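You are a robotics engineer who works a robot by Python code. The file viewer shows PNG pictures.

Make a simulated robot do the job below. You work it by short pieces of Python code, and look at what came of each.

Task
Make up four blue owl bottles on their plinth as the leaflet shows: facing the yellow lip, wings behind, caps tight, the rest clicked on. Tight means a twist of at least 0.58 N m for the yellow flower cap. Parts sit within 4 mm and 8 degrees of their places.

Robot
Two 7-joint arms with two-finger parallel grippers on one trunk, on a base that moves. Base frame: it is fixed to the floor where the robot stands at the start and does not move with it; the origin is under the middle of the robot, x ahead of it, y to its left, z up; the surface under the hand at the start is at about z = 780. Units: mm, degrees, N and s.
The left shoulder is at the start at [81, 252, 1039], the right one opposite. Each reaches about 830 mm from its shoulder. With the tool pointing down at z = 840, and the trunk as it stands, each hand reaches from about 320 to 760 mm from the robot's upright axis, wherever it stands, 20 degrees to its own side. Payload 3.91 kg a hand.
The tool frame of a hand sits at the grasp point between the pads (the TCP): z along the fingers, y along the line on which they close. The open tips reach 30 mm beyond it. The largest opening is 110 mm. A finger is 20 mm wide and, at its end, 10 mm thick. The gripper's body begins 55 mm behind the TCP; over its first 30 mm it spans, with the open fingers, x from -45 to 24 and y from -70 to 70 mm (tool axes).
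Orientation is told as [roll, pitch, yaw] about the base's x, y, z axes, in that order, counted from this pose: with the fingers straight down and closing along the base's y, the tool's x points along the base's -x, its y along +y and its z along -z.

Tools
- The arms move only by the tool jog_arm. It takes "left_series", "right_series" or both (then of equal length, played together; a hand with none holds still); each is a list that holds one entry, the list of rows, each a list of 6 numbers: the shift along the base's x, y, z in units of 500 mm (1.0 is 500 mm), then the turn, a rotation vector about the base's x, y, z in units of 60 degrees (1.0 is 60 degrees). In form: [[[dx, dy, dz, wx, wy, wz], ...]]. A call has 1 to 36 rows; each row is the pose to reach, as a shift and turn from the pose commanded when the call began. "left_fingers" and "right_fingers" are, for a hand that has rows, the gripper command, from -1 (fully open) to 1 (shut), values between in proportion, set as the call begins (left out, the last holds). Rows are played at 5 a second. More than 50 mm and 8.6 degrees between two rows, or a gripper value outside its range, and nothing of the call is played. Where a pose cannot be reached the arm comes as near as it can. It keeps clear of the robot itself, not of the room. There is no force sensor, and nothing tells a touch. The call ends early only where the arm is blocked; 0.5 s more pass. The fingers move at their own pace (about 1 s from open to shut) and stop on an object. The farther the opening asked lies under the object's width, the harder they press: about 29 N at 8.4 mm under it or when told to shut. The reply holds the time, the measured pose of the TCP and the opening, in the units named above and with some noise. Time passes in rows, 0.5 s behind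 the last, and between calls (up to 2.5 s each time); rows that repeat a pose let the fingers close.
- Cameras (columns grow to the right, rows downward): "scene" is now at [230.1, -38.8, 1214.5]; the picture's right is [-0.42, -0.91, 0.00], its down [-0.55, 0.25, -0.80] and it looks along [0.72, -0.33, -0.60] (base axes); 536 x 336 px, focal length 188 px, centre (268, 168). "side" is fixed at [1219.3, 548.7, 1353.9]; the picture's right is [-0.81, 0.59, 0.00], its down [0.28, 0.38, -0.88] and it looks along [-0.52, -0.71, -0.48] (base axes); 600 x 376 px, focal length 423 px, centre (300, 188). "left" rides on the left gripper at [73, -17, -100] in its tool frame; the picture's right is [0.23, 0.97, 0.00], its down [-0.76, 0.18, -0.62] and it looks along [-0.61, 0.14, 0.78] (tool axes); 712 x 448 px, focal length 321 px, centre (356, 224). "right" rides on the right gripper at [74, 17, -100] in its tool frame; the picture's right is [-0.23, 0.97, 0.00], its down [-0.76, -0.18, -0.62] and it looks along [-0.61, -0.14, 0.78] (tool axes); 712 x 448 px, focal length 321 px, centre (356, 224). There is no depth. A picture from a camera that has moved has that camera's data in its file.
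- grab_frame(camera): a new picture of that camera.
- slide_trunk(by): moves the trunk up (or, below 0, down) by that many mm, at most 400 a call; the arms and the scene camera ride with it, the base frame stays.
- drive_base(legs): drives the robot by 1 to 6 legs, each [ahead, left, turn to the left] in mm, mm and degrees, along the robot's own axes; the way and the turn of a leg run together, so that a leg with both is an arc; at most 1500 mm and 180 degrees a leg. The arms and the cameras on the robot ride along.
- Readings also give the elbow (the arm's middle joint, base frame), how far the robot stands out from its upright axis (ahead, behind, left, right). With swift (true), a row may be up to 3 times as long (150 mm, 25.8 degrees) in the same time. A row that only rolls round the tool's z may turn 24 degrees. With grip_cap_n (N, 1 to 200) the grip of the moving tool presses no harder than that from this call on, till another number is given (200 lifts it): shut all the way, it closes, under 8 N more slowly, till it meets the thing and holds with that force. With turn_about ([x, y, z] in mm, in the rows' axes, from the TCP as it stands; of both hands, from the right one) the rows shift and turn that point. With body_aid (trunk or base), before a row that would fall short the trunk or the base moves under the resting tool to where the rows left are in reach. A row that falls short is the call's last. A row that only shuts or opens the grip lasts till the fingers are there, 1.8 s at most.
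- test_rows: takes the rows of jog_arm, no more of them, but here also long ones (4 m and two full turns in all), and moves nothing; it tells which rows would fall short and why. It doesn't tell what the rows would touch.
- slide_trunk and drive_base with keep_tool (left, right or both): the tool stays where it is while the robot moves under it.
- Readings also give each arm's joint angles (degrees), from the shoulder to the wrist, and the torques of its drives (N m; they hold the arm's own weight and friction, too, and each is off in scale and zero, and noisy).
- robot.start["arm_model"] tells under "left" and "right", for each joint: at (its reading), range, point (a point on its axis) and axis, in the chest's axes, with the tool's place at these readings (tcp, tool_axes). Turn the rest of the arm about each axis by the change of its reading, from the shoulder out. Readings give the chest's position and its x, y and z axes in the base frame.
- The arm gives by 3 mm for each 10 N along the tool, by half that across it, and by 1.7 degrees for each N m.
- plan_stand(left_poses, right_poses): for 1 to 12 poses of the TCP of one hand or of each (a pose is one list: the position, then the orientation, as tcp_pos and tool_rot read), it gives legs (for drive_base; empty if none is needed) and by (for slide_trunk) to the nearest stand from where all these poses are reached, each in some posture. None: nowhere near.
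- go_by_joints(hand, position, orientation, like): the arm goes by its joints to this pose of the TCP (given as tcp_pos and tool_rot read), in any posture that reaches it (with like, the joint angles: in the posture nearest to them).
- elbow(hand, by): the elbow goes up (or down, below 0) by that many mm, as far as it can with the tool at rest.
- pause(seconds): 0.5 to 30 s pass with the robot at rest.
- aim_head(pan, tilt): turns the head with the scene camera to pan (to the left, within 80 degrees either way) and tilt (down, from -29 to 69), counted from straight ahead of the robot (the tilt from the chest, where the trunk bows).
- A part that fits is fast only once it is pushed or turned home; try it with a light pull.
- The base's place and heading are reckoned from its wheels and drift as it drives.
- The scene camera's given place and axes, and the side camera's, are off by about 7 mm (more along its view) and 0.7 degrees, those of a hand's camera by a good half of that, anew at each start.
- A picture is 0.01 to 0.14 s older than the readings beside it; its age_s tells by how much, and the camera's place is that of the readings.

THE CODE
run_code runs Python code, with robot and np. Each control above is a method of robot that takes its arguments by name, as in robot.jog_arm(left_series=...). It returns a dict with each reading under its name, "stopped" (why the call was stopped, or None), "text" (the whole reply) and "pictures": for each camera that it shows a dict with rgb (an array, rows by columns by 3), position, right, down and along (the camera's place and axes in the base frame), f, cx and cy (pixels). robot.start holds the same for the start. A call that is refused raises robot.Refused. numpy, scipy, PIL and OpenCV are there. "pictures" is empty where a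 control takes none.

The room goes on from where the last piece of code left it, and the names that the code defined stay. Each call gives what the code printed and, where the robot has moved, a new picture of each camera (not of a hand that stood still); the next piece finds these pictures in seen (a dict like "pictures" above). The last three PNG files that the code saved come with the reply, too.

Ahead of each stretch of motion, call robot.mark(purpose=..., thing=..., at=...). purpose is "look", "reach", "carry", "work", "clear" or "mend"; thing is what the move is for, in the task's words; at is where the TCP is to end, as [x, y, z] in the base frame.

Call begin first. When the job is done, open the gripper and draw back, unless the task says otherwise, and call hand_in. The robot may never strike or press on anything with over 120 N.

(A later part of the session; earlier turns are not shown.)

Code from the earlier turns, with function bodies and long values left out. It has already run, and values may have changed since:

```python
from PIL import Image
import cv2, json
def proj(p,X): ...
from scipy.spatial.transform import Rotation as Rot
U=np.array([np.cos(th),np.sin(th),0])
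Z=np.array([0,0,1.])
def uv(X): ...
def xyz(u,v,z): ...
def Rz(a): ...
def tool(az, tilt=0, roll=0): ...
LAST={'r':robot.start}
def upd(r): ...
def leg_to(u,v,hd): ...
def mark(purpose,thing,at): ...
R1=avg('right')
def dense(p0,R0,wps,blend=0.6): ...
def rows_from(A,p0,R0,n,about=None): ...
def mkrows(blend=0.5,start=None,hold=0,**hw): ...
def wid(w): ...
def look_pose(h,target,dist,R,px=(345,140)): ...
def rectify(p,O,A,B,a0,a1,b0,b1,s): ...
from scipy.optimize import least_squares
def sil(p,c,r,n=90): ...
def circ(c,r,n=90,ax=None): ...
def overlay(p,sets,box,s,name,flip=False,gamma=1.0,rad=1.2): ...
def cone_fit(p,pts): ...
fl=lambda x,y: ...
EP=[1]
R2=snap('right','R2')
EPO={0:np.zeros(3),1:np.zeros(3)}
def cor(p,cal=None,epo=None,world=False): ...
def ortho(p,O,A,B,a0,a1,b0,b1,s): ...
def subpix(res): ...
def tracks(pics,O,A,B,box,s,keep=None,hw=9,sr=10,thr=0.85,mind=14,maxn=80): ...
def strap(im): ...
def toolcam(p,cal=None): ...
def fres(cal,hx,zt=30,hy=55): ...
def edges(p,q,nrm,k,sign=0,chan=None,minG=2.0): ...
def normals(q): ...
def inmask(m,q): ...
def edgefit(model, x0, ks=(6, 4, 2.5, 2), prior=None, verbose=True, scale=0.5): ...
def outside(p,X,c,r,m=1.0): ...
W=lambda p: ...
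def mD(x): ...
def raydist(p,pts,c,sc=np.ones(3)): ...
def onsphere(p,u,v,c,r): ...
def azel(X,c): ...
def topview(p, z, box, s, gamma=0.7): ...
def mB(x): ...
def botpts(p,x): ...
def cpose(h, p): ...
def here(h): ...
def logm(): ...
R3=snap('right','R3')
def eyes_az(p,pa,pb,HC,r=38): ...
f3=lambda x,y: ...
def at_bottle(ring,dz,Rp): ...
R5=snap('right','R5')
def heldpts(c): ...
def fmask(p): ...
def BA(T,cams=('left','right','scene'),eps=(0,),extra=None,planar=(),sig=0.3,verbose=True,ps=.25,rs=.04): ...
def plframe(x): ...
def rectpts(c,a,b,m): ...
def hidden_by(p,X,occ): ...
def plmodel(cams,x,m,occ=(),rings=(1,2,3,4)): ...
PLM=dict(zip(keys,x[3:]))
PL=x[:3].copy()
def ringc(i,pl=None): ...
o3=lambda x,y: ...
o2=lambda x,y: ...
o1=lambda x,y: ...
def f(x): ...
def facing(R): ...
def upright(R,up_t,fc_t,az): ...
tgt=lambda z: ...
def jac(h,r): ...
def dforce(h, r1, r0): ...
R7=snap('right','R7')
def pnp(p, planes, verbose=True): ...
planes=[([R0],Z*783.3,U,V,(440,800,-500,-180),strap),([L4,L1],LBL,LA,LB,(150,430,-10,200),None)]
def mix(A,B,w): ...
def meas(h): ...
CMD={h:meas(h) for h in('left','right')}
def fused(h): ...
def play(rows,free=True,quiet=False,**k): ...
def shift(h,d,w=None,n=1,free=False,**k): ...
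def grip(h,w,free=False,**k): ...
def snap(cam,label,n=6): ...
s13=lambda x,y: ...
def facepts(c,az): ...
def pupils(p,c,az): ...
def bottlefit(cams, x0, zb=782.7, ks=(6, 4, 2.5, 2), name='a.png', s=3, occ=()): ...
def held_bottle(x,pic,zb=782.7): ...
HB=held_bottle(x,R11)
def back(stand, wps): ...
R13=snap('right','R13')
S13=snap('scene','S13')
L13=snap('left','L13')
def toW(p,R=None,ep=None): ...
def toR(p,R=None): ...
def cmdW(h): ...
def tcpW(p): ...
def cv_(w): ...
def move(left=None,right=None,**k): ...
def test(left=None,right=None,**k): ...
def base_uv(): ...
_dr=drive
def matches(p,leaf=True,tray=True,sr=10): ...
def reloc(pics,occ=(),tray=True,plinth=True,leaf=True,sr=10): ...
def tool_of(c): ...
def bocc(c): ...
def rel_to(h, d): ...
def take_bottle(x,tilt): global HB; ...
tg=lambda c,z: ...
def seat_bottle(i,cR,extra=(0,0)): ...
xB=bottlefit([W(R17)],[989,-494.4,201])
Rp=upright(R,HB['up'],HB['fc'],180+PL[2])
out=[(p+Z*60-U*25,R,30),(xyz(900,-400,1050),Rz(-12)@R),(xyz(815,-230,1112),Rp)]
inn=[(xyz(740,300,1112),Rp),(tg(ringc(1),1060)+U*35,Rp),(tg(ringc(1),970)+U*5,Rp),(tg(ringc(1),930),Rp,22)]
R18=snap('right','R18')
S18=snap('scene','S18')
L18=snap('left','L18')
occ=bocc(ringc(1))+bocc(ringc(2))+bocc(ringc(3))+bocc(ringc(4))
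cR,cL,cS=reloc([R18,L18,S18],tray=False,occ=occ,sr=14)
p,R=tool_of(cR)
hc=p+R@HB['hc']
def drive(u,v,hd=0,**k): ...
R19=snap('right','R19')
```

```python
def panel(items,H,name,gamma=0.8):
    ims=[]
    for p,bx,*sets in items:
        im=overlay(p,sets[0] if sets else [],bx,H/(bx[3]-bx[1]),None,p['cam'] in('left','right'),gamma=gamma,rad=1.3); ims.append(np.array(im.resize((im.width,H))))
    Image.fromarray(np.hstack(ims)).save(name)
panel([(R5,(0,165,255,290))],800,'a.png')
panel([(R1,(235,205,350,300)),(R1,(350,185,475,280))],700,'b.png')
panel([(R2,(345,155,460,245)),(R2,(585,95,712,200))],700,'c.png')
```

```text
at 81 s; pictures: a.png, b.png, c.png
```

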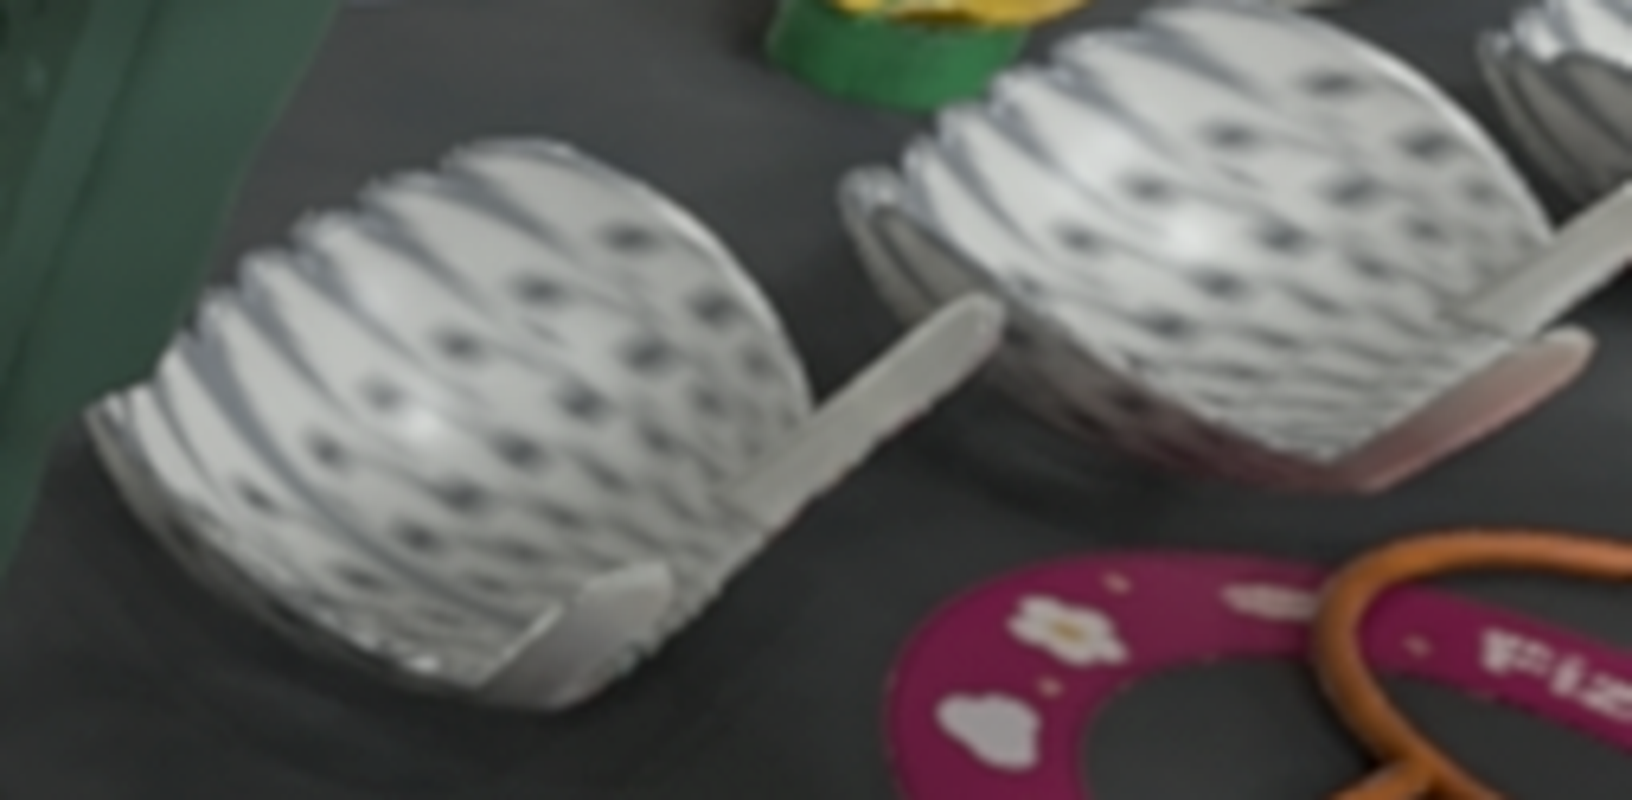

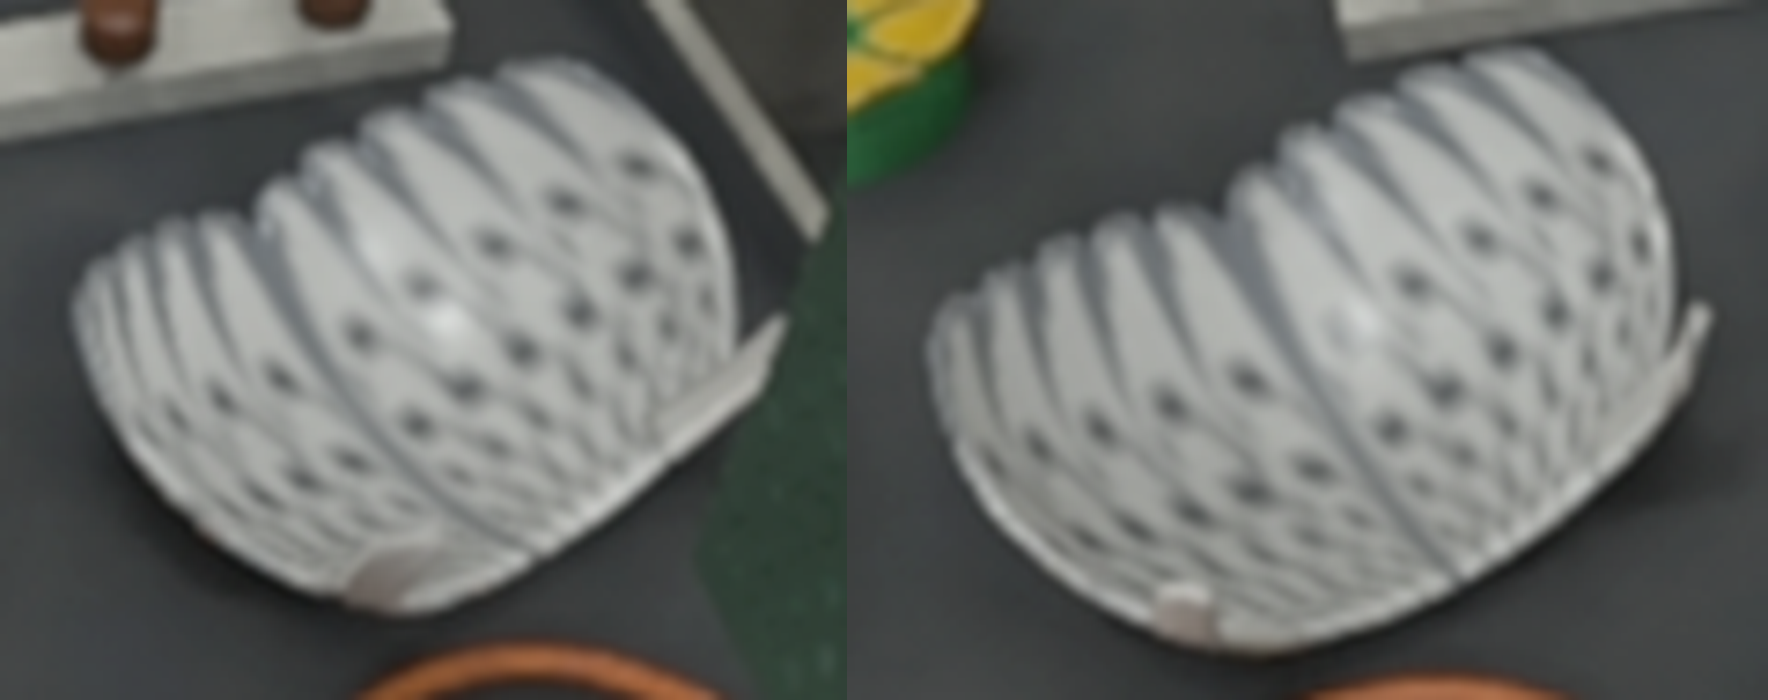

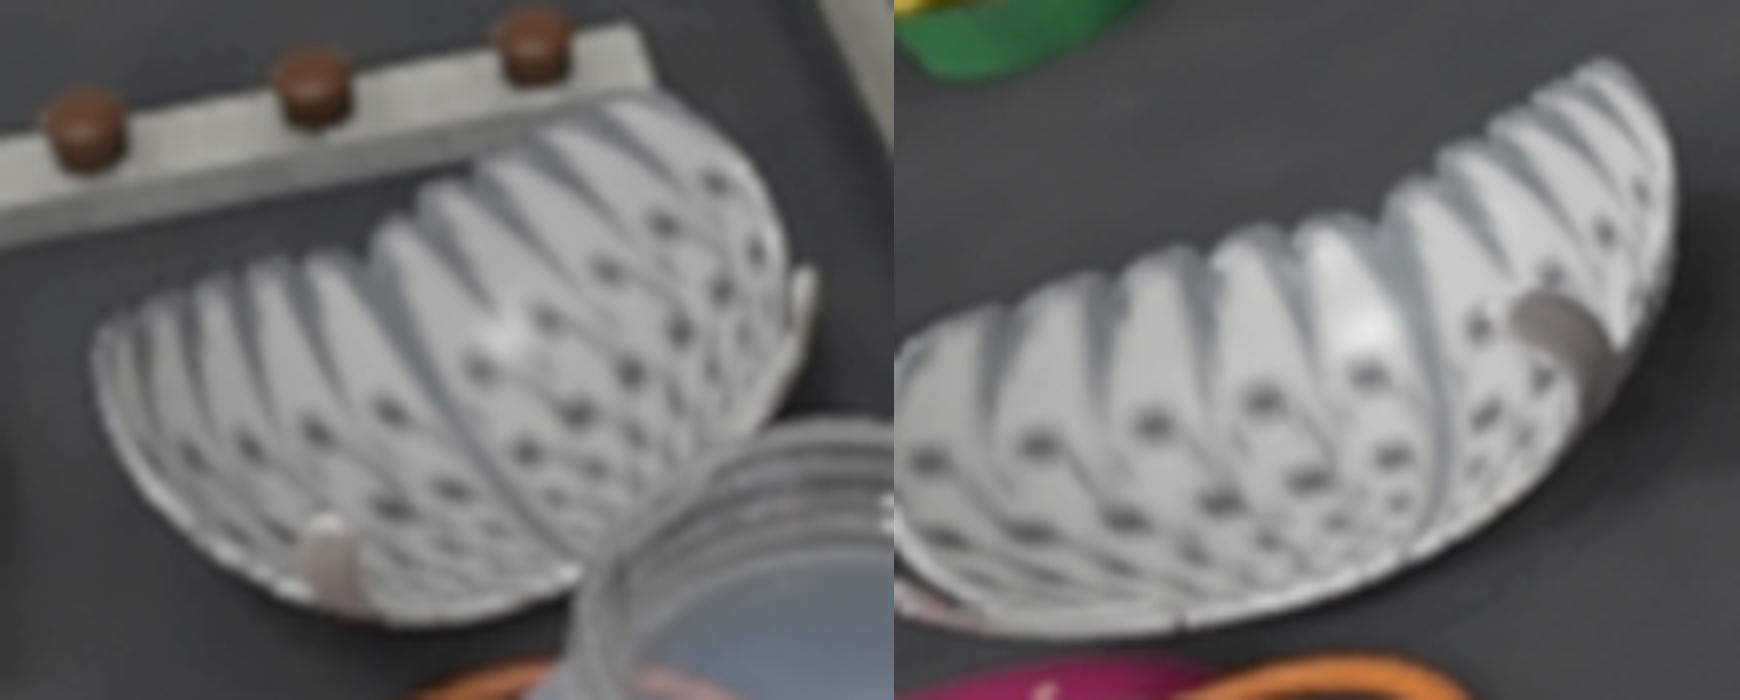

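```python
def fp(box,H,xo=0):
    s=H/(box[3]-box[1]); return lambda x,y:(box[2]-(x-xo)/s,box[3]-y/s)
def ob(f,**rows):
    o=[]
    for key,pts in rows.items():
        sg=1 if key[0]=='p' else -1
        for k,q in enumerate(pts):
            if q: o.append(((key[1:],k),sg,f(*q)))
    return o
WO=[(R1,4,ob(fp((235,205,350,300),700),p1=[(360,333),(422,286),(493,246),(565,202),(635,163)],p2=[(417,424),(466,388),(523,349),(580,312),(635,275),(688,241)],m1=[(281,378),(223,399),(177,416)],m2=[(352,461),(298,478),(262,496)],mt=[(438,540)])),
(R1,3,ob(fp((350,185,475,280),700,847),p1=[None,(1412,282),(1479,238),(1540,196),(1598,160)],p2=[(1392,429),(1447,391),(1504,351),(1555,312),(1602,275),(1641,244)],m1=[(1248,379),(1171,406),(1100,429),(1038,447),(992,462)],m2=[(1315,468),(1253,491),(1189,512),(1132,527),(1084,539)],mt=[(1190,592)],pt=[(1704,308)])),
(R2,4,ob(fp((345,155,460,245),700),p1=[(482,369),(546,319),(607,270),(662,224),(714,182)],p2=[(527,452),(578,412),(632,372),(680,330),(722,290),(756,248)],m1=[(391,411),(317,433),(250,448),(190,459)],m2=[(454,489),(393,507)],mt=[(327,520)],pt=[(807,270)])),
(R2,2,ob(fp((585,95,712,200),700,894),m1=[(1370,376),(1263,402),(1155,426),(1041,446),(930,463)],m2=[(1391,456),(1309,480),(1219,502),(1126,520),(1027,532),(940,536)],p1=[(1480,326),(1551,277),(1604,235),(1640,193)],p2=[(1487,415),(1545,377)],pt=[(1500,318)])),
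(R5,1,ob(fp((0,165,255,290),800),p1=[(326,451),(383,395),(461,346),(541,291),(630,237)],p2=[(422,537),(462,495),(520,452),(583,400),(648,354),(712,306)],m1=[(255,495)],m2=[(360,578)],pt=[(1000,303)],mt=[(668,572)])),
(R5,2,ob(fp((0,165,255,290),800),p1=[None,(1083,239),(1148,186),(1232,135),(1330,83)],p2=[None,(1170,324),(1222,283),(1285,237),(1355,190),(1422,143)],mt=[(1590,340)]))]
# wing frame: x forward (open side), y to the owl's left, z up; origin at the shell's centre
def sph(r,az,lat):
    az=np.radians(az);lat=np.radians(lat); return np.stack([-r*np.cos(lat)*np.cos(az),r*np.cos(lat)*np.sin(az),r*np.sin(lat)+0*az],-1)
DK=[('1',k) for k in range(5)]+[('2',k) for k in range(6)]
def wingR(a):  # a: heading of the wing's top (table frame), pitch, roll
    up=Rz(a[0])@U; R=np.stack([Z,np.cross(up,Z),up],1); return R@Rot.from_euler('yz',a[1:],degrees=True).as_matrix()
def unp(x):
    Ri=x[0]; D={k:sph(Ri,*x[1+2*i:3+2*i]) for i,k in enumerate(DK)}; D[('t',0)]=x[23:26]
    Wp={w:(xyz(x[27+5*(w-1)],x[28+5*(w-1)],x[26]),wingR(x[29+5*(w-1):32+5*(w-1)])) for w in(1,2,3,4)}; return D,Wp
WC={id(p):W(p) for p in (R1,R2)}; WC[id(R5)]=pnp(R5,planes)
def f(x):
    D,Wp=unp(x); r=[]
    for p,w,o in WO:
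        c,R=Wp[w]
        for k,sg,q in o: r+=list((proj(WC[id(p)],c+R@(D[k]*[1,-sg,1]))-q)/(0.3 if k[0]!='t' else 1.0))
    r.append((x[2]-0)/0.01); r.append((x[26]-782.7-x[0]-2.5)/1.0)
    return np.array(r)
x0=np.r_[57,np.ravel([(8+13*k,0) for k in range(5)]),np.ravel([(7+11*k,14) for k in range(6)]),15,32,45,842,np.ravel([(790,-260-140*w,205,0,0) for w in range(4)])]
s=least_squares(f,x0,loss='soft_l1'); xw=s.x
print('Ri',xw[0],'dots',np.round(xw[1:23].reshape(-1,2),1).tolist(),'tip',xw[23:26],np.linalg.norm(xw[23:26]),'zc',xw[26]); print(xw[27:].reshape(4,5)); print(np.percentile(np.abs(s.fun),[50,90,100]))
WD,WP=unp(xw)
def unwrap(p,c,R,r,s=4):
    az,lat=np.meshgrid(np.arange(130,-130,-1/s),np.arange(80,-55,-1/s)); X=c+sph(r,az,lat)@R.T; q=proj(p,X).astype(np.float32)
    im=cv2.remap(p['rgb'],q[...,0]-.5,q[...,1]-.5,cv2.INTER_CUBIC).copy()
    for a in range(-120,121,30): im[:,int((130-a)*s)]=(255,0,0)
    for l in range(-45,76,15): im[int((80-l)*s)]=(255,255,0) if l==0 else (255,0,0)
    return im
Image.fromarray(np.vstack([np.hstack([unwrap(WC[id(p)],*WP[w],xw[0],3.2) for p,w in row]) for row in (((R1,3),(R2,2)),((R5,1),(R1,4)))])).save('a.png')
```

```text
R5 38 shift [-0.4 -0.8  0.2] turn [-0.03, 0.18, -0.03] med 0.11
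Ri 59.252843648948684 dots [[8.8, 0.0], [22.9, -1.2], [36.7, -1.1], [50.8, -0.2], [65.0, 2.0], [7.7, 19.4], [19.2, 18.1], [31.2, 17.8], [43.4, 17.4], [55.4, 17.5], [66.8, 17.6]] tip [17.7 40.6 41.5] 60.63595229157017 zc 843.8535476044258
[[ 763.7 -213.3  199.9  -25.2    3.3]
 [ 768.2 -358.3  199.9  -25.2    2.9]
 [ 773.7 -502.4  200.4  -25.1    3.1]
 [ 777.1 -645.3  200.4  -25.2    3.6]]
[0.6 1.6 2.7]
at 81 s; pictures: a.png
```

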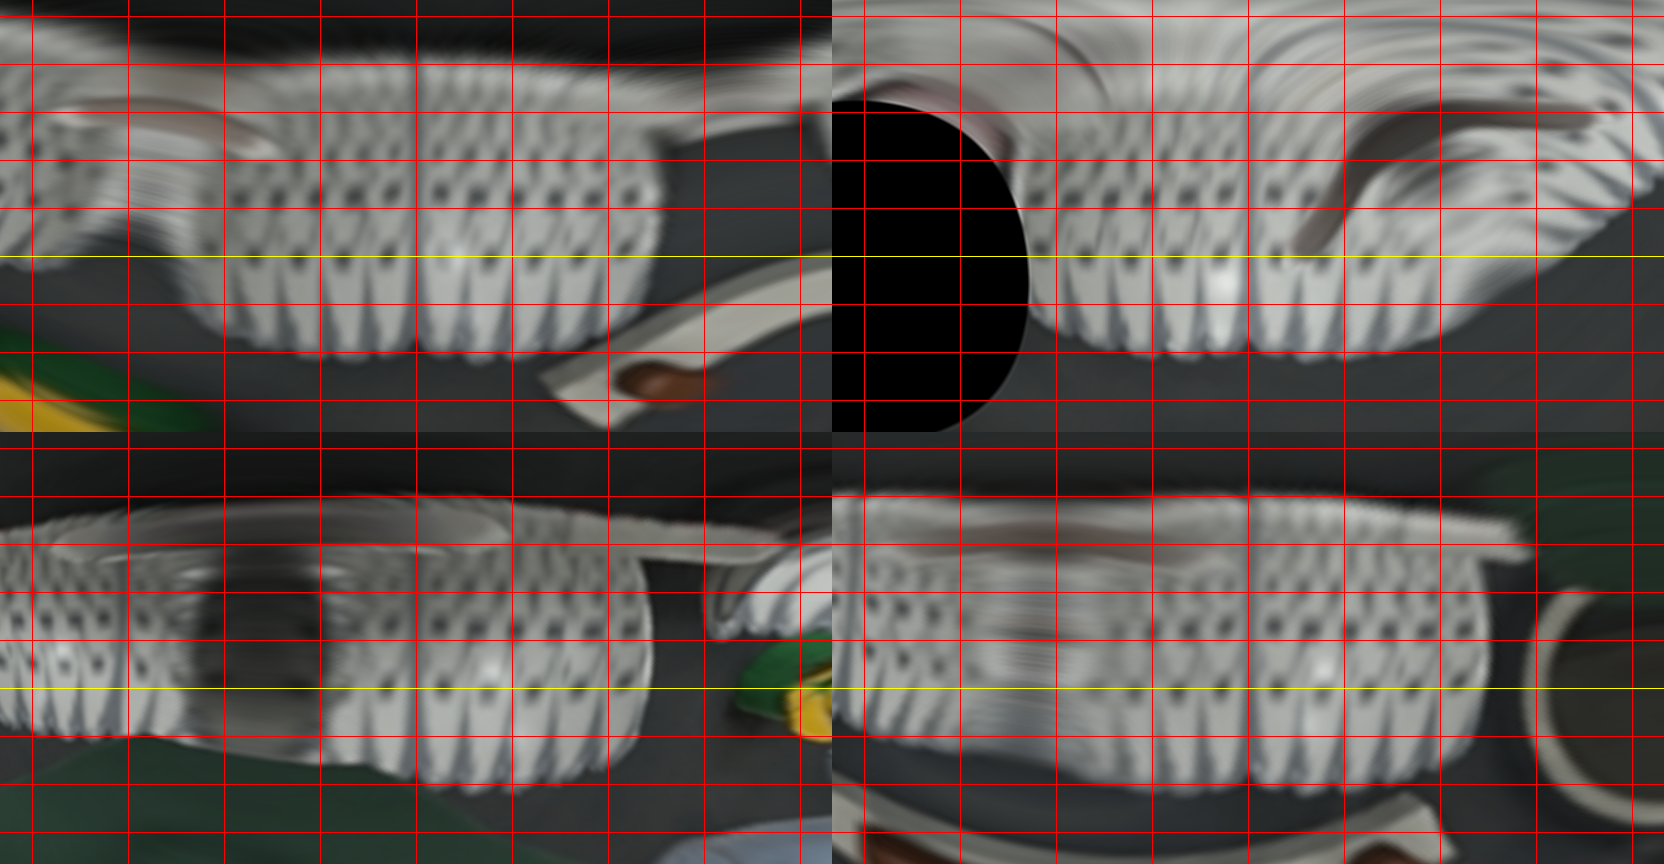

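```python
GT=Rot.from_euler('y',10,degrees=True).as_matrix()    # true wing frame in the dot frame
WT={w:(WP[w][0],WP[w][1]@GT) for w in WP}
print({w:np.round(uv(WT[w][1][:,0]),2).tolist() for w in WT},GT.T@WD[('t',0)])
# tool in the wing frame: fingers point backward, camera on the top side
GR=np.stack([[0,0,1.],[0,1.,0],[-1.,0,0]],1); GP=np.array([24.,0,46])
def tool_from_wing(c,R): return c+R@GP,R@GR
def owlR(az): f=Rz(az)@U; return np.stack([f,np.cross(Z,f),Z],1)
def Ry(a): return Rot.from_euler('y',a,degrees=True).as_matrix()
OW={1:np.array([683.,411.5]),2:np.array([678.3,269.5]),3:np.array([672.8,123.9]),4:np.array([665.2,-19.1])}
ZB=832.8
def wing_at(i,d,h,pitch):
    R=owlR(177.75); return tool_from_wing(xyz(*OW[i],ZB)-R[:,0]*d+Z*h,R@Ry(pitch))
def slerpR(A,rv,t): return Rot.from_rotvec(np.radians(rv*t)).as_matrix()@A
def roll_path(A,B,n,sg):
    # from orientation A to B: swing of the tool axis plus a roll about it in the chosen sense
    ax=np.cross(A[:,2],B[:,2]); an=np.degrees(np.arctan2(np.linalg.norm(ax),A[:,2]@B[:,2])); ax=ax/(np.linalg.norm(ax)+1e-12)
    M=(slerpR(A,ax*an,1)).T@B; ro=np.degrees(np.arctan2(M[1,0],M[0,0]))
    if sg and ro*sg<0: ro+=360*sg
    return [slerpR(A,ax*an,(k+1)/n)@Rz(ro*(k+1)/n) for k in range(n)],ro
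g=tool_from_wing(*WT[1]); print(uv(g[0]))
p,R=cmdW('right')
out=[(p+Z*75+U*5,R),(xyz(715,330,1035),R),(xyz(760,60,1030),tool(8,32))]
pre=(g[0]-g[1][:,2]*90,g[1])
top=wing_at(1,20,175,-12)
for st in((125,390),(150,400)):
  for sg in(1,-1):
    Rs,ro=roll_path(g[1],top[1],4,sg)
    P_=[xyz(720,-170,985),xyz(700,30,1060),xyz(680,230,1075),top[0]]
    rest=[pre,g,(g[0]+Z*70,g[1])]+list(zip(P_,Rs))+[wing_at(1,35,40,-12),wing_at(1,0,0,0)]
    print(st,sg,ro,end=' '); test(right=out+back(st,rest))
```

```text
{1: [-0.27, -0.04, 0.96], 2: [-0.26, -0.04, 0.96], 3: [-0.26, -0.04, 0.96], 4: [-0.27, -0.04, 0.96]} [10.2 40.6 43.9]
[ 715.8 -229.9  854.9]
(125, 390) 1 200.53805948328406 58 rows: right hand would fall short: row 31, 32, 33, 34, 35, 36 (row 31: the arm would meet the robot's body; short by 17.0 mm and 5.0 degrees; another posture of the arm reaches the last pose; with body_aid the robot looks for a place from which the rows are in reach)
(125, 390) -1 -159.46194051671594 53 rows: every row is in reach
(150, 400) 1 200.53805948328406 58 rows: right hand would fall short: row 28, 29, 30, 31, 32, 33, 34, 35, 36 (row 28: joint 6, 7 at its end (1 is at the shoulder); short by 13.0 mm and 3.0 degrees; another posture of the arm reaches the last pose; with body_aid the robot looks for a place from which the rows are in reach)
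(150, 400) -1 -159.46194051671594 53 rows: every row is in reach
at 81 s; pictures: scene, side
```

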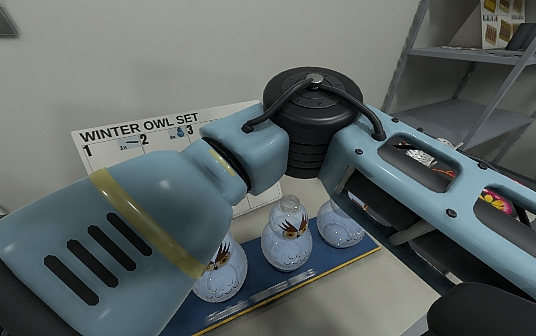

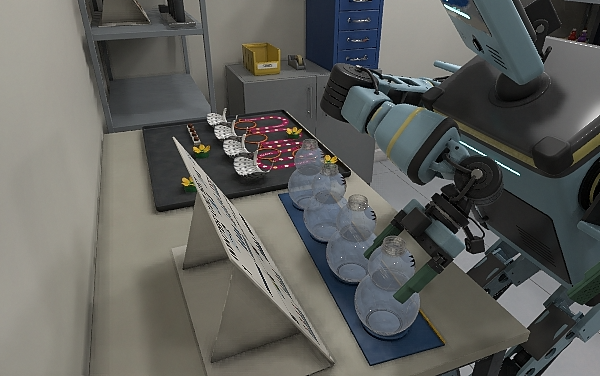

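```python
ST={1:(135,395)}
pre=(g[0]-g[1][:,2]*95,g[1])
wps=out+back(ST[1],[pre])
mark('reach','wings',toR(pre[0]))
r=move(right=wps,rw=110,blend=0.8)
def drive_legs(pts):
    x,y,h=LAST['r']['robot x, y, heading']; cur=np.array([x,y,0.]); legs=[]
    for u,v in pts:
        w=toR(xyz(u,v,0)); d=Rz(-h)@(w-cur); legs.append([float(d[0]),float(d[1]),0.]); cur=w
    r=upd(robot.drive_base(legs=legs)); EP[0]+=1; EPO[EP[0]]=EPO[EP[0]-1].copy()
    for k in CMD: CMD[k]=meas(k)
    print('base',base_uv(),'stopped',r['stopped']); assert not r['stopped']
    return r
drive(*ST[1])
R20=snap('right','R20');S20=snap('scene','S20');L20=snap('left','L20')
```

```text
right at [ 801.2 -332.8  945.7] lag [ 0.2  1.6 -0.7] [0.3 0.1 0.1] w 109.8 q [130, 71, -84, 61, 91, -88, -30] tq [12.83, -3.68, 6.16, 1.81, 0.14, 0.13, 0.1]
base [129.2 392.1   0. ] -0.1999999999999993 stopped None {'left': array([ 489.1,  792.1, 1039.2]), 'right': array([ 685.6, -237.7,  945.9])}
at 88 s; pictures: scene, right, left, side
```

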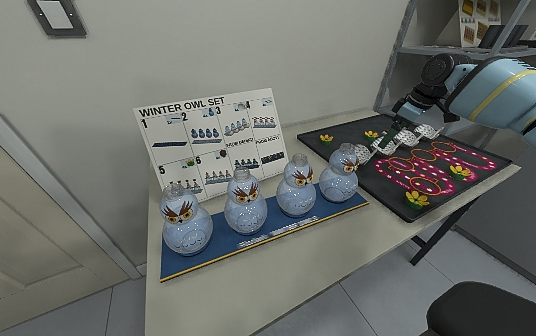

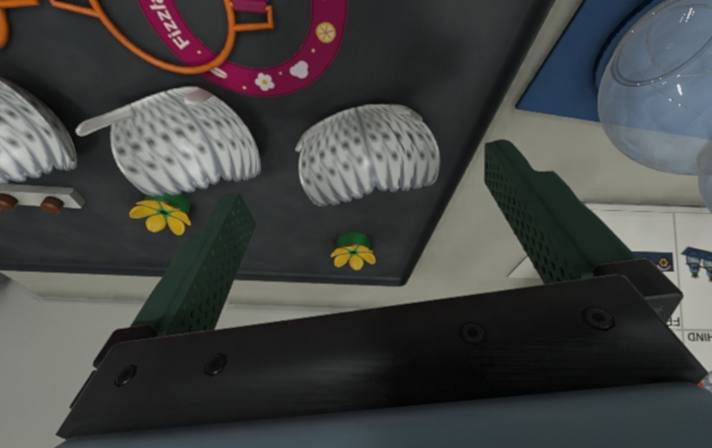

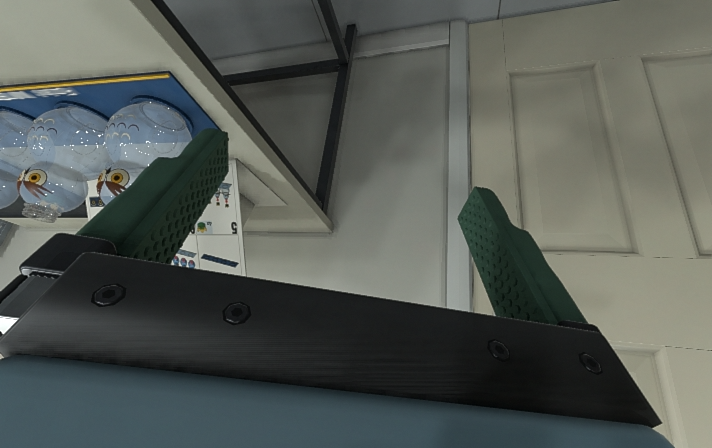

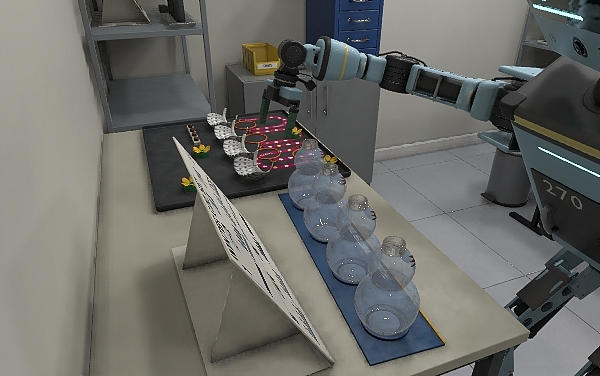

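```python
OCC=sum([bocc(ringc(i)) for i in (1,2,3,4)],[])
S20['hide']=[[(370,150),(420,50),(536,40),(536,140),(440,120),(395,155)]]
cR,cL,cS=reloc([R20,L20,S20],occ=OCC)
for i in (1,2,3,4):
    print(i,bottlefit([cS]+([cL] if i<3 else [])+([cR] if i==4 else []),[*OW[i],178],zb=782,name=None,ks=(3,2,2),occ=[]),uv(ringc(i)))
def wdots(c,R): return np.array([c+R@(GT.T@(WD[k]*[1,sg,1])) for k in WD for sg in(1,-1)])
def wrim(c,R,r=59.3): return c+np.vstack([sph(r,np.linspace(-104,104,50),50+np.zeros(50)),sph(r,np.r_[np.linspace(-104,-70,10),np.linspace(70,104,10)],42+np.zeros(20))])@R.T
panel([(cR,(285,90,450,220),[wdots(*WT[1]),wrim(*WT[1])])],1000,'a.png')
panel([(cR,(65,70,275,210),[wdots(*WT[2]),wrim(*WT[2])])],1000,'b.png')
```

```text
R20 pts 10 0.7 edges 17 0.16 shift [-0.1 -0.2  1. ] [0.19, 0.06, -0.1]
   L20 pts 2 0.22 edges 29 0.18 shift [0.8 0.1 0. ] [-0.03, 0.02, 0.15]
   S20 pts 129 0.16 edges 66 0.59 shift [-0.7  0.1  0.2] [0.04, -0.09, 0.06]
epoch 6 [-1.11, 4.36, 0.1] base (array([126.1, 395.2]), np.float64(-0.10185721526911677))
fit n 112 med 0.33 inl 0.82
eyes 1 [-0.1  0.6]
1 [684.4 411.3 178.2] [682.9 412.1   0. ]
fit n 136 med 0.31 inl 0.74
eyes 1 [-0.1  0.8]
2 [678.8 270.1 177.5] [677.3 268.7   0. ]
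fit n 80 med 0.17 inl 0.94
3 [672.3 123.7 178. ] [671.6 125.2   0. ]
fit n 113 med 0.26 inl 0.81
4 [663.9 -19.6 178. ] [666.  -18.3   0. ]
at 88 s; pictures: a.png, b.png
```

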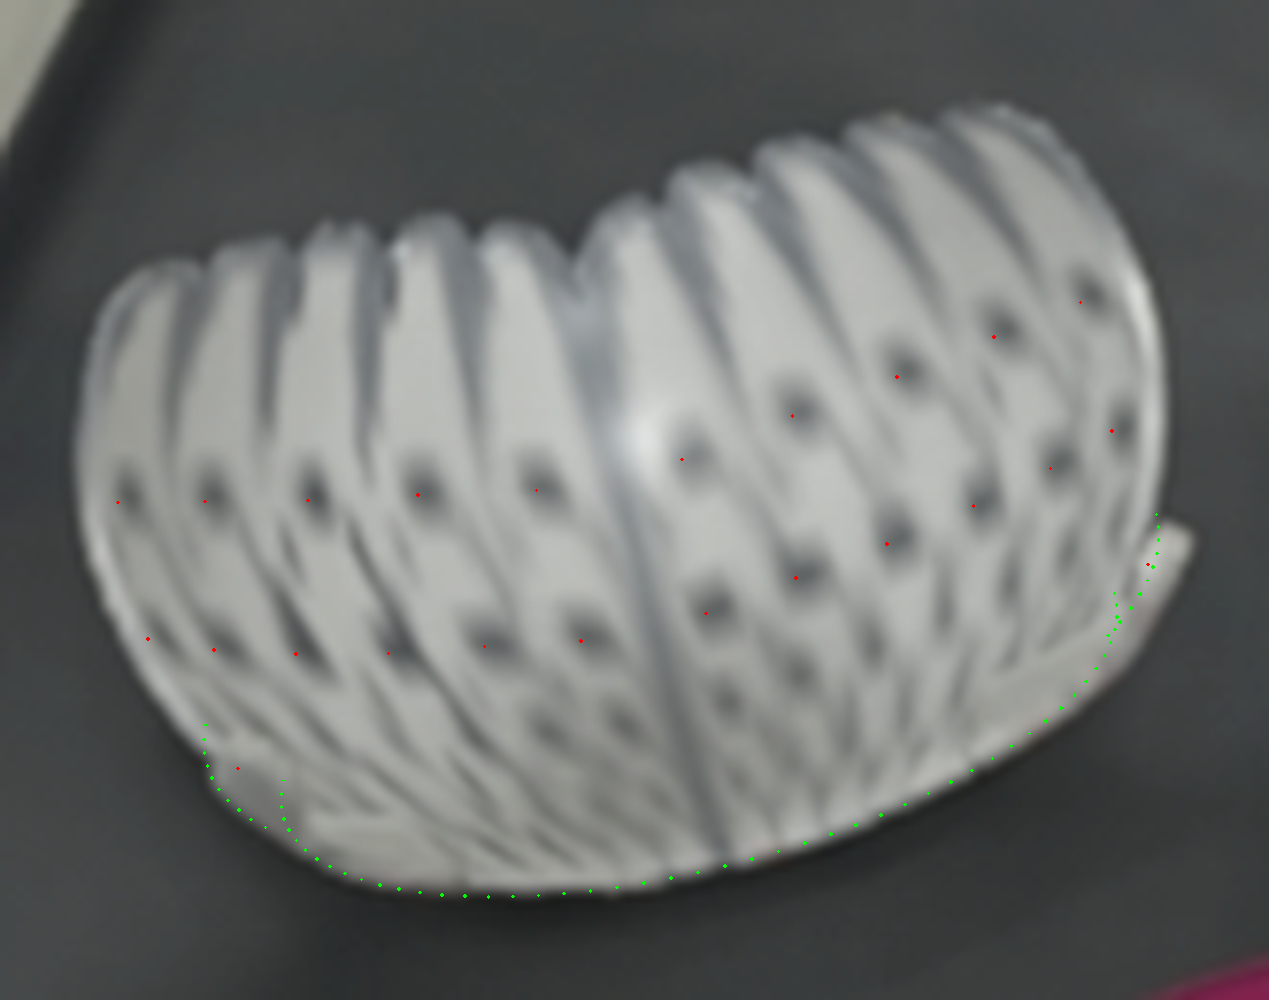

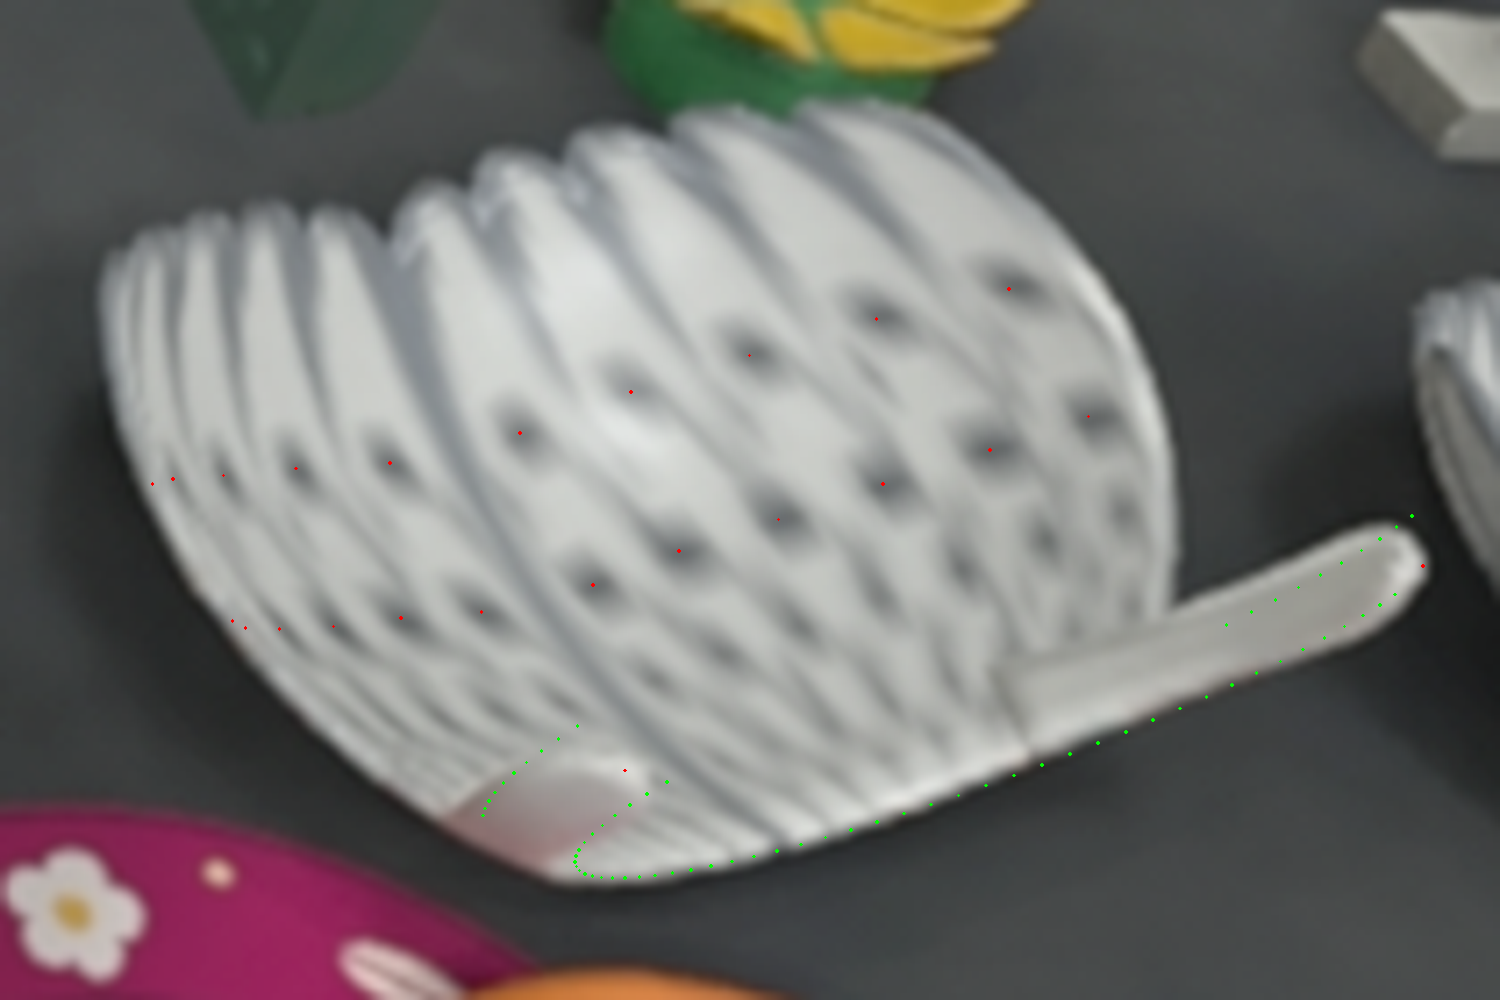

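```python
WDT={(k,sg):GT.T@(WD[k]*[1,sg,1]) for k in DK for sg in(1,-1)}
def find_dots(p,c,R,sr=3.0,mincos=0.42,mask=None,keys=None,thr=5):
    g=np.asarray(p['rgb'],np.float32).mean(2); out={}; m=fmask({k:v for k,v in p.items() if k!='hide'}) if mask is None else mask
    t=np.arange(-9,9.01,0.3); A,B=np.meshgrid(t,t)
    for key in keys or WDT:
        d=WDT[key]; X=c+R@d; n=-R@d/np.linalg.norm(d); v=p['position']-X; L=np.linalg.norm(v); v/=L
        if n@v<mincos: continue
        ex=R.T@(X+v*2*np.linalg.norm(d)*(n@v)-c)     # where the sight line leaves the sphere
        az=np.degrees(np.arctan2(abs(ex[1]),-ex[0])); lat=np.degrees(np.arcsin(ex[2]/np.linalg.norm(ex)))
        if (az<79 and -45<lat<54) or (az<112 and 36<lat<54): continue
        a=np.cross(n,R[:,2]);a/=np.linalg.norm(a);b=np.cross(n,a)
        q=proj(p,X+A[...,None]*a+B[...,None]*b).astype(np.float32)
        if q.min()<2 or q[...,0].max()>g.shape[1]-2 or q[...,1].max()>g.shape[0]-2 or not inmask(m,q[15:46:5,15:46:5].reshape(-1,2)).all(): continue
        P_=np.log(cv2.remap(g,q[...,0]-.5,q[...,1]-.5,cv2.INTER_CUBIC).clip(1)+10)*100
        D=cv2.GaussianBlur(P_,(0,0),8)-cv2.GaussianBlur(P_,(0,0),4); k=int(sr/0.3)
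        xy,sc=subpix(D[30-k:31+k,30-k:31+k])
        if xy is None or sc<thr: continue
        out[key]=proj(p,X+(xy[0]-k)*0.3*a+(xy[1]-k)*0.3*b)
    return out
views=[(WC[id(R1)],3),(WC[id(R1)],4),(WC[id(R2)],4),(WC[id(R2)],2),(WC[id(R5)],1),(WC[id(R5)],2),(cR,1),(cR,2),(W(R3),3),(W(R7),1),(W(R7),2),(W(R1),1),(W(R2),3)]
camsW=[]
for p,w in views:
    if not any(p['label']==q['label'] for q in camsW): camsW.append(p)
ci={p['label']:i for i,p in enumerate(camsW)}
DO=[find_dots(p,*WT[w]) for p,w in views]; print([len(d) for d in DO])
def pert(c,d):
    B=Rot.from_rotvec(np.radians(d[3:])).as_matrix(); q=dict(c); q.update(position=c['position']+d[:3],right=B@c['right'],down=B@c['down'],along=B@c['along']); return q
def unp2(x):
    D={(k,sg):x[3*i:3*i+3]*[1,sg,1] for i,k in enumerate(DK) for sg in(1,-1)}
    Wp={w:(WT[w][0]+x[33+6*(w-1):36+6*(w-1)],WT[w][1]@Rot.from_rotvec(np.radians(x[36+6*(w-1):39+6*(w-1)])).as_matrix()) for w in WT}
    return D,Wp,[pert(c,x[58+6*i:64+6*i]) for i,c in enumerate(camsW)]
def f(x):
    D,Wp,cs=unp2(x); r=[]
    for (p,w),o in zip(views,DO):
        c,R=Wp[w]
        if o: r+=list((proj(cs[ci[p['label']]],c+np.array([D[k] for k in o])@R.T)-np.array(list(o.values()))).ravel()/0.25)
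    P_=x[:33].reshape(11,3); r+=list((np.linalg.norm(P_,axis=1)-x[57])/0.5); r.append((P_[0,2]-WDT[(DK[0],1)][2])/0.01)
    r+=list((x[58:].reshape(-1,6)/[.8,.8,.8,.1,.1,.1]).ravel()); zs=np.array([Wp[w][0][2] for w in Wp]); r+=list((zs-zs.mean())/0.2)
    r.append((zs.mean()-782.5-x[57]-2)/1.0)
    return np.array(r)
s=least_squares(f,np.r_[np.ravel([WDT[(k,1)] for k in DK]),np.zeros(24),59,np.zeros(6*len(camsW))],loss='soft_l1')
D,Wp,cs=unp2(s.x); print('R',s.x[57],np.round(np.linalg.norm(s.x[:33].reshape(11,3),axis=1),1),np.percentile(np.abs(s.fun),[50,90,100]))
for w in Wp: print(uv(Wp[w][0]),np.round(uv(Wp[w][1][:,0]),3).tolist())
print(np.round(s.x[58:].reshape(-1,6),1))
WDT=D;WT=Wp;WR=s.x[57]; views=[(cs[ci[p['label']]],w) for p,w in views]
def unwrap(p,c,R,r,s=4):
    az,lat=np.meshgrid(np.arange(130,-130,-1/s),np.arange(65,-55,-1/s)); X=c+sph(r,az,lat)@R.T; q=proj(p,X).astype(np.float32)
    im=cv2.remap(p['rgb'],q[...,0]-.5,q[...,1]-.5,cv2.INTER_CUBIC).copy()
    for a in range(-120,121,30): im[::3,int((130-a)*s)]=(255,0,0)
    for l in range(-40,61,10): im[int((65-l)*s),::3]=(255,255,0) if l==0 else (255,0,0)
    return im
Image.fromarray(np.vstack([np.hstack([unwrap(views[i][0],*WT[views[i][1]],WR+0.8,3.4) for i in row]) for row in ((0,1),(4,7),(6,5))])).save('a.png')
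```

```text
[19, 17, 16, 11, 13, 9, 21, 17, 1, 12, 8, 3, 1]
R 58.580556512586476 [58.7 58.6 58.5 58.5 58.5 58.6 58.7 58.5 58.5 58.6 58.7] [0.2 0.6 2.2]
[ 764.9 -214.4  842.7] [-0.262, -0.044, 0.964]
[ 768.6 -358.3  842.6] [-0.263, -0.043, 0.964]
[ 773.3 -501.9  842.7] [-0.261, -0.041, 0.964]
[ 777.3 -645.7  842.6] [-0.264, -0.042, 0.964]
[[-0.3  0.4  0.2  0.1  0.  -0. ]
 [-0.2 -0.2  0.3 -0.1 -0.   0.1]
 [ 0.4 -0.5  0.1 -0.  -0.   0. ]
 [ 0.5  0.1 -0.7 -0.1  0.   0.1]
 [-0.1  0.2 -0.2  0.   0.   0. ]
 [-0.2 -0.   0.5 -0.  -0.  -0.1]]
at 88 s; pictures: a.png
```

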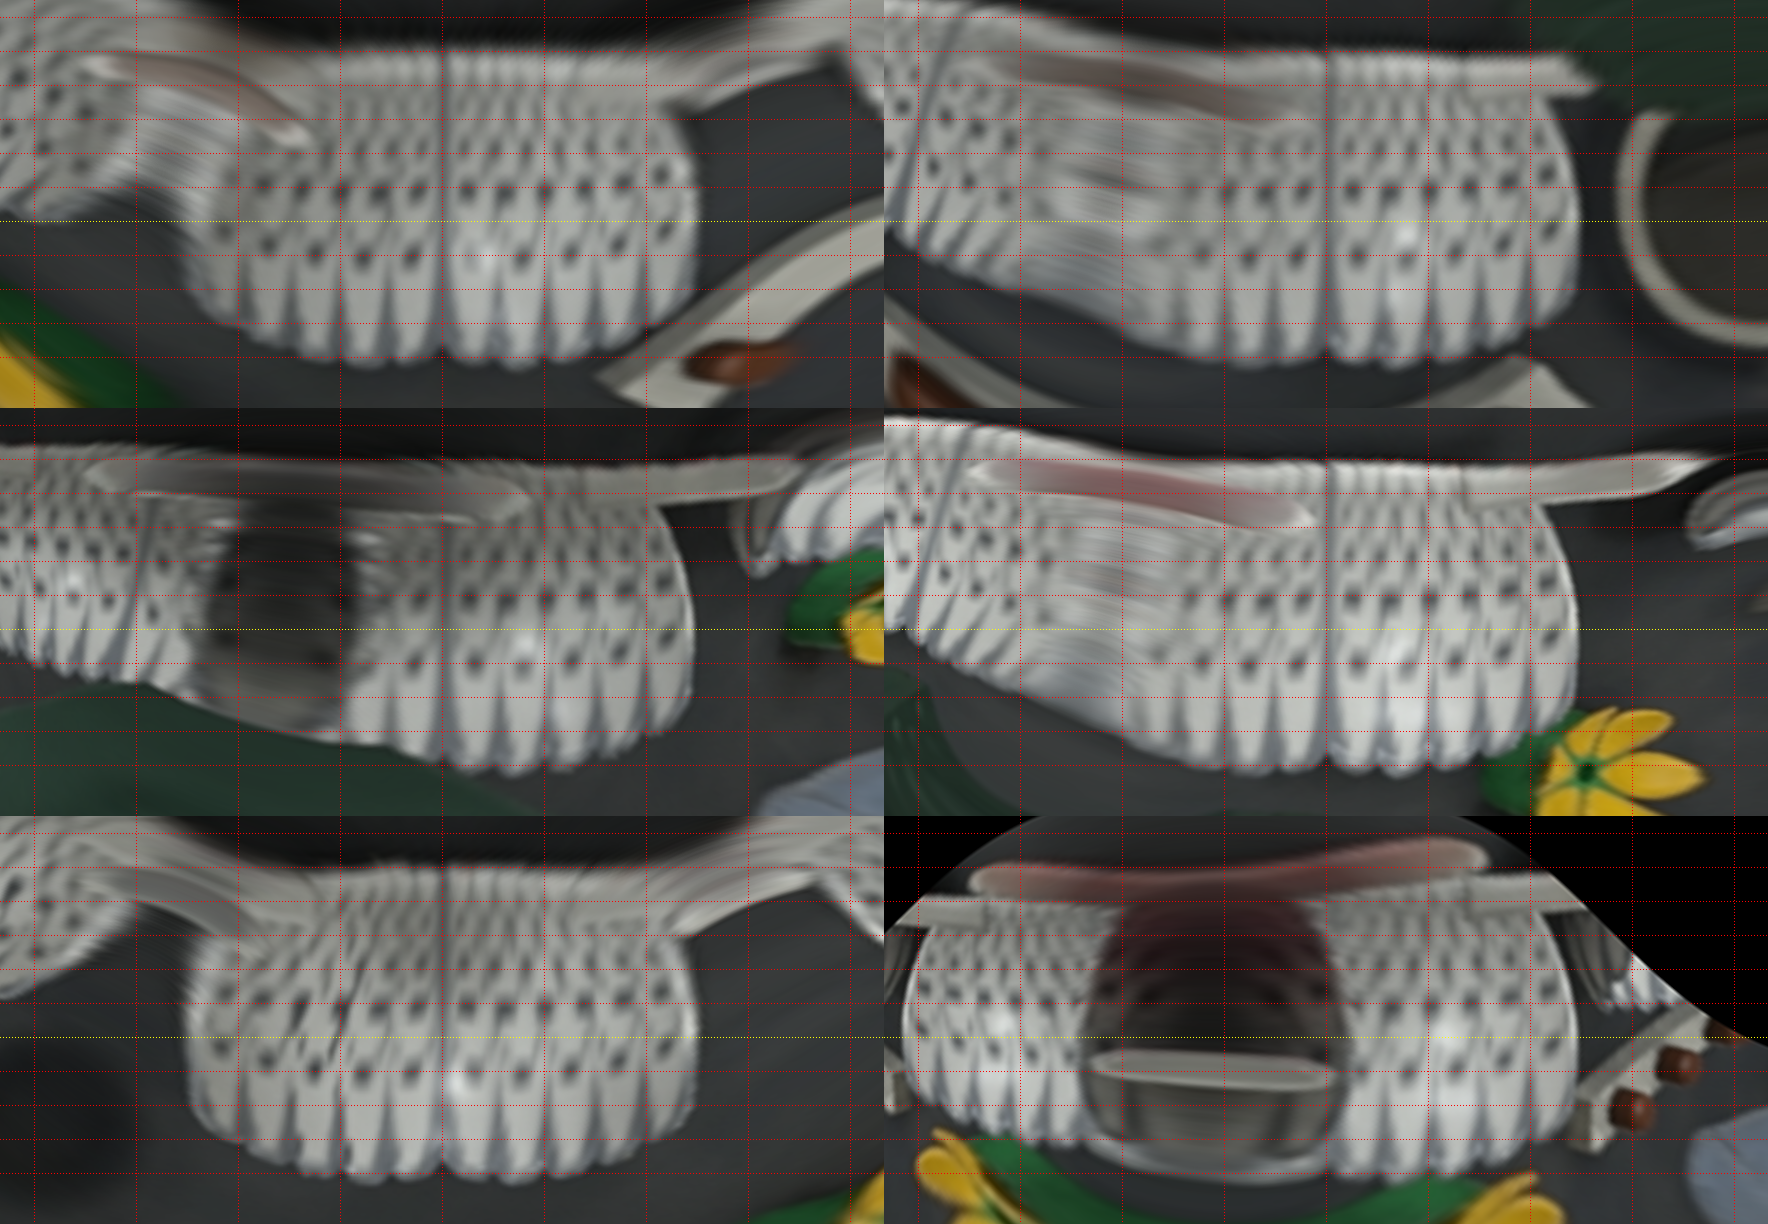

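```python
cd={p['label']:p for p,w in views}
TO=[(cd[p['label']],w,-sg,q) for p,w,o in WO for k,sg,q in o if k[0]=='t']
fa=fp((285,90,450,220),1000);fb=fp((65,70,275,210),1000)
TO+=[(cd['R20'],1,-1,fa(1176,530)),(cd['R20'],2,-1,fb(1418,546)),(cd['R20'],2,1,fb(640,772))]
s=least_squares(lambda x:np.concatenate([proj(p,WT[w][0]+WT[w][1]@(x*[1,sg,1]))-q for p,w,sg,q in TO]),[10,42,43],loss='soft_l1'); print(s.x,np.round(s.fun,1))
TIP=s.x
def armpts(fl=2.5,r=59.6):
    az=np.linspace(62,102,14); out=[]
    for lat in(37,48.5):
        X=sph(r,az,lat+0*az); k=1+fl*np.clip((az-70)/32,0,1)**2/np.linalg.norm(X[:,:2],axis=1); X[:,:2]*=k[:,None]; out+=[X,X*[1,-1,1]]
    return np.vstack(out)
def wsets(c,R): return [c+np.array([TIP,TIP*[1,-1,1]])@R.T,c+armpts()@R.T]
panel([(cd['R20'],(285,90,450,170),wsets(*WT[1])),(cd['R20'],(65,70,275,150),wsets(*WT[2]))],400,'a.png')
panel([(cd['R5'],(85,170,255,275),wsets(*WT[1])),(cd['R1'],(235,205,350,280),wsets(*WT[4]))],550,'b.png')
```

```text
[11.1 40.6 43.3] [ 1.2  0.5  0.4  0.5  0.8 -1.5 -0.6 -0.1 -0.  -1.1  0.1  2.5 -1.3  0.1  0.4  0.4  0.2  0.8  1.4 -2.6 -1.2 -1.7  1.3  0.4]
at 88 s; pictures: a.png, b.png
```

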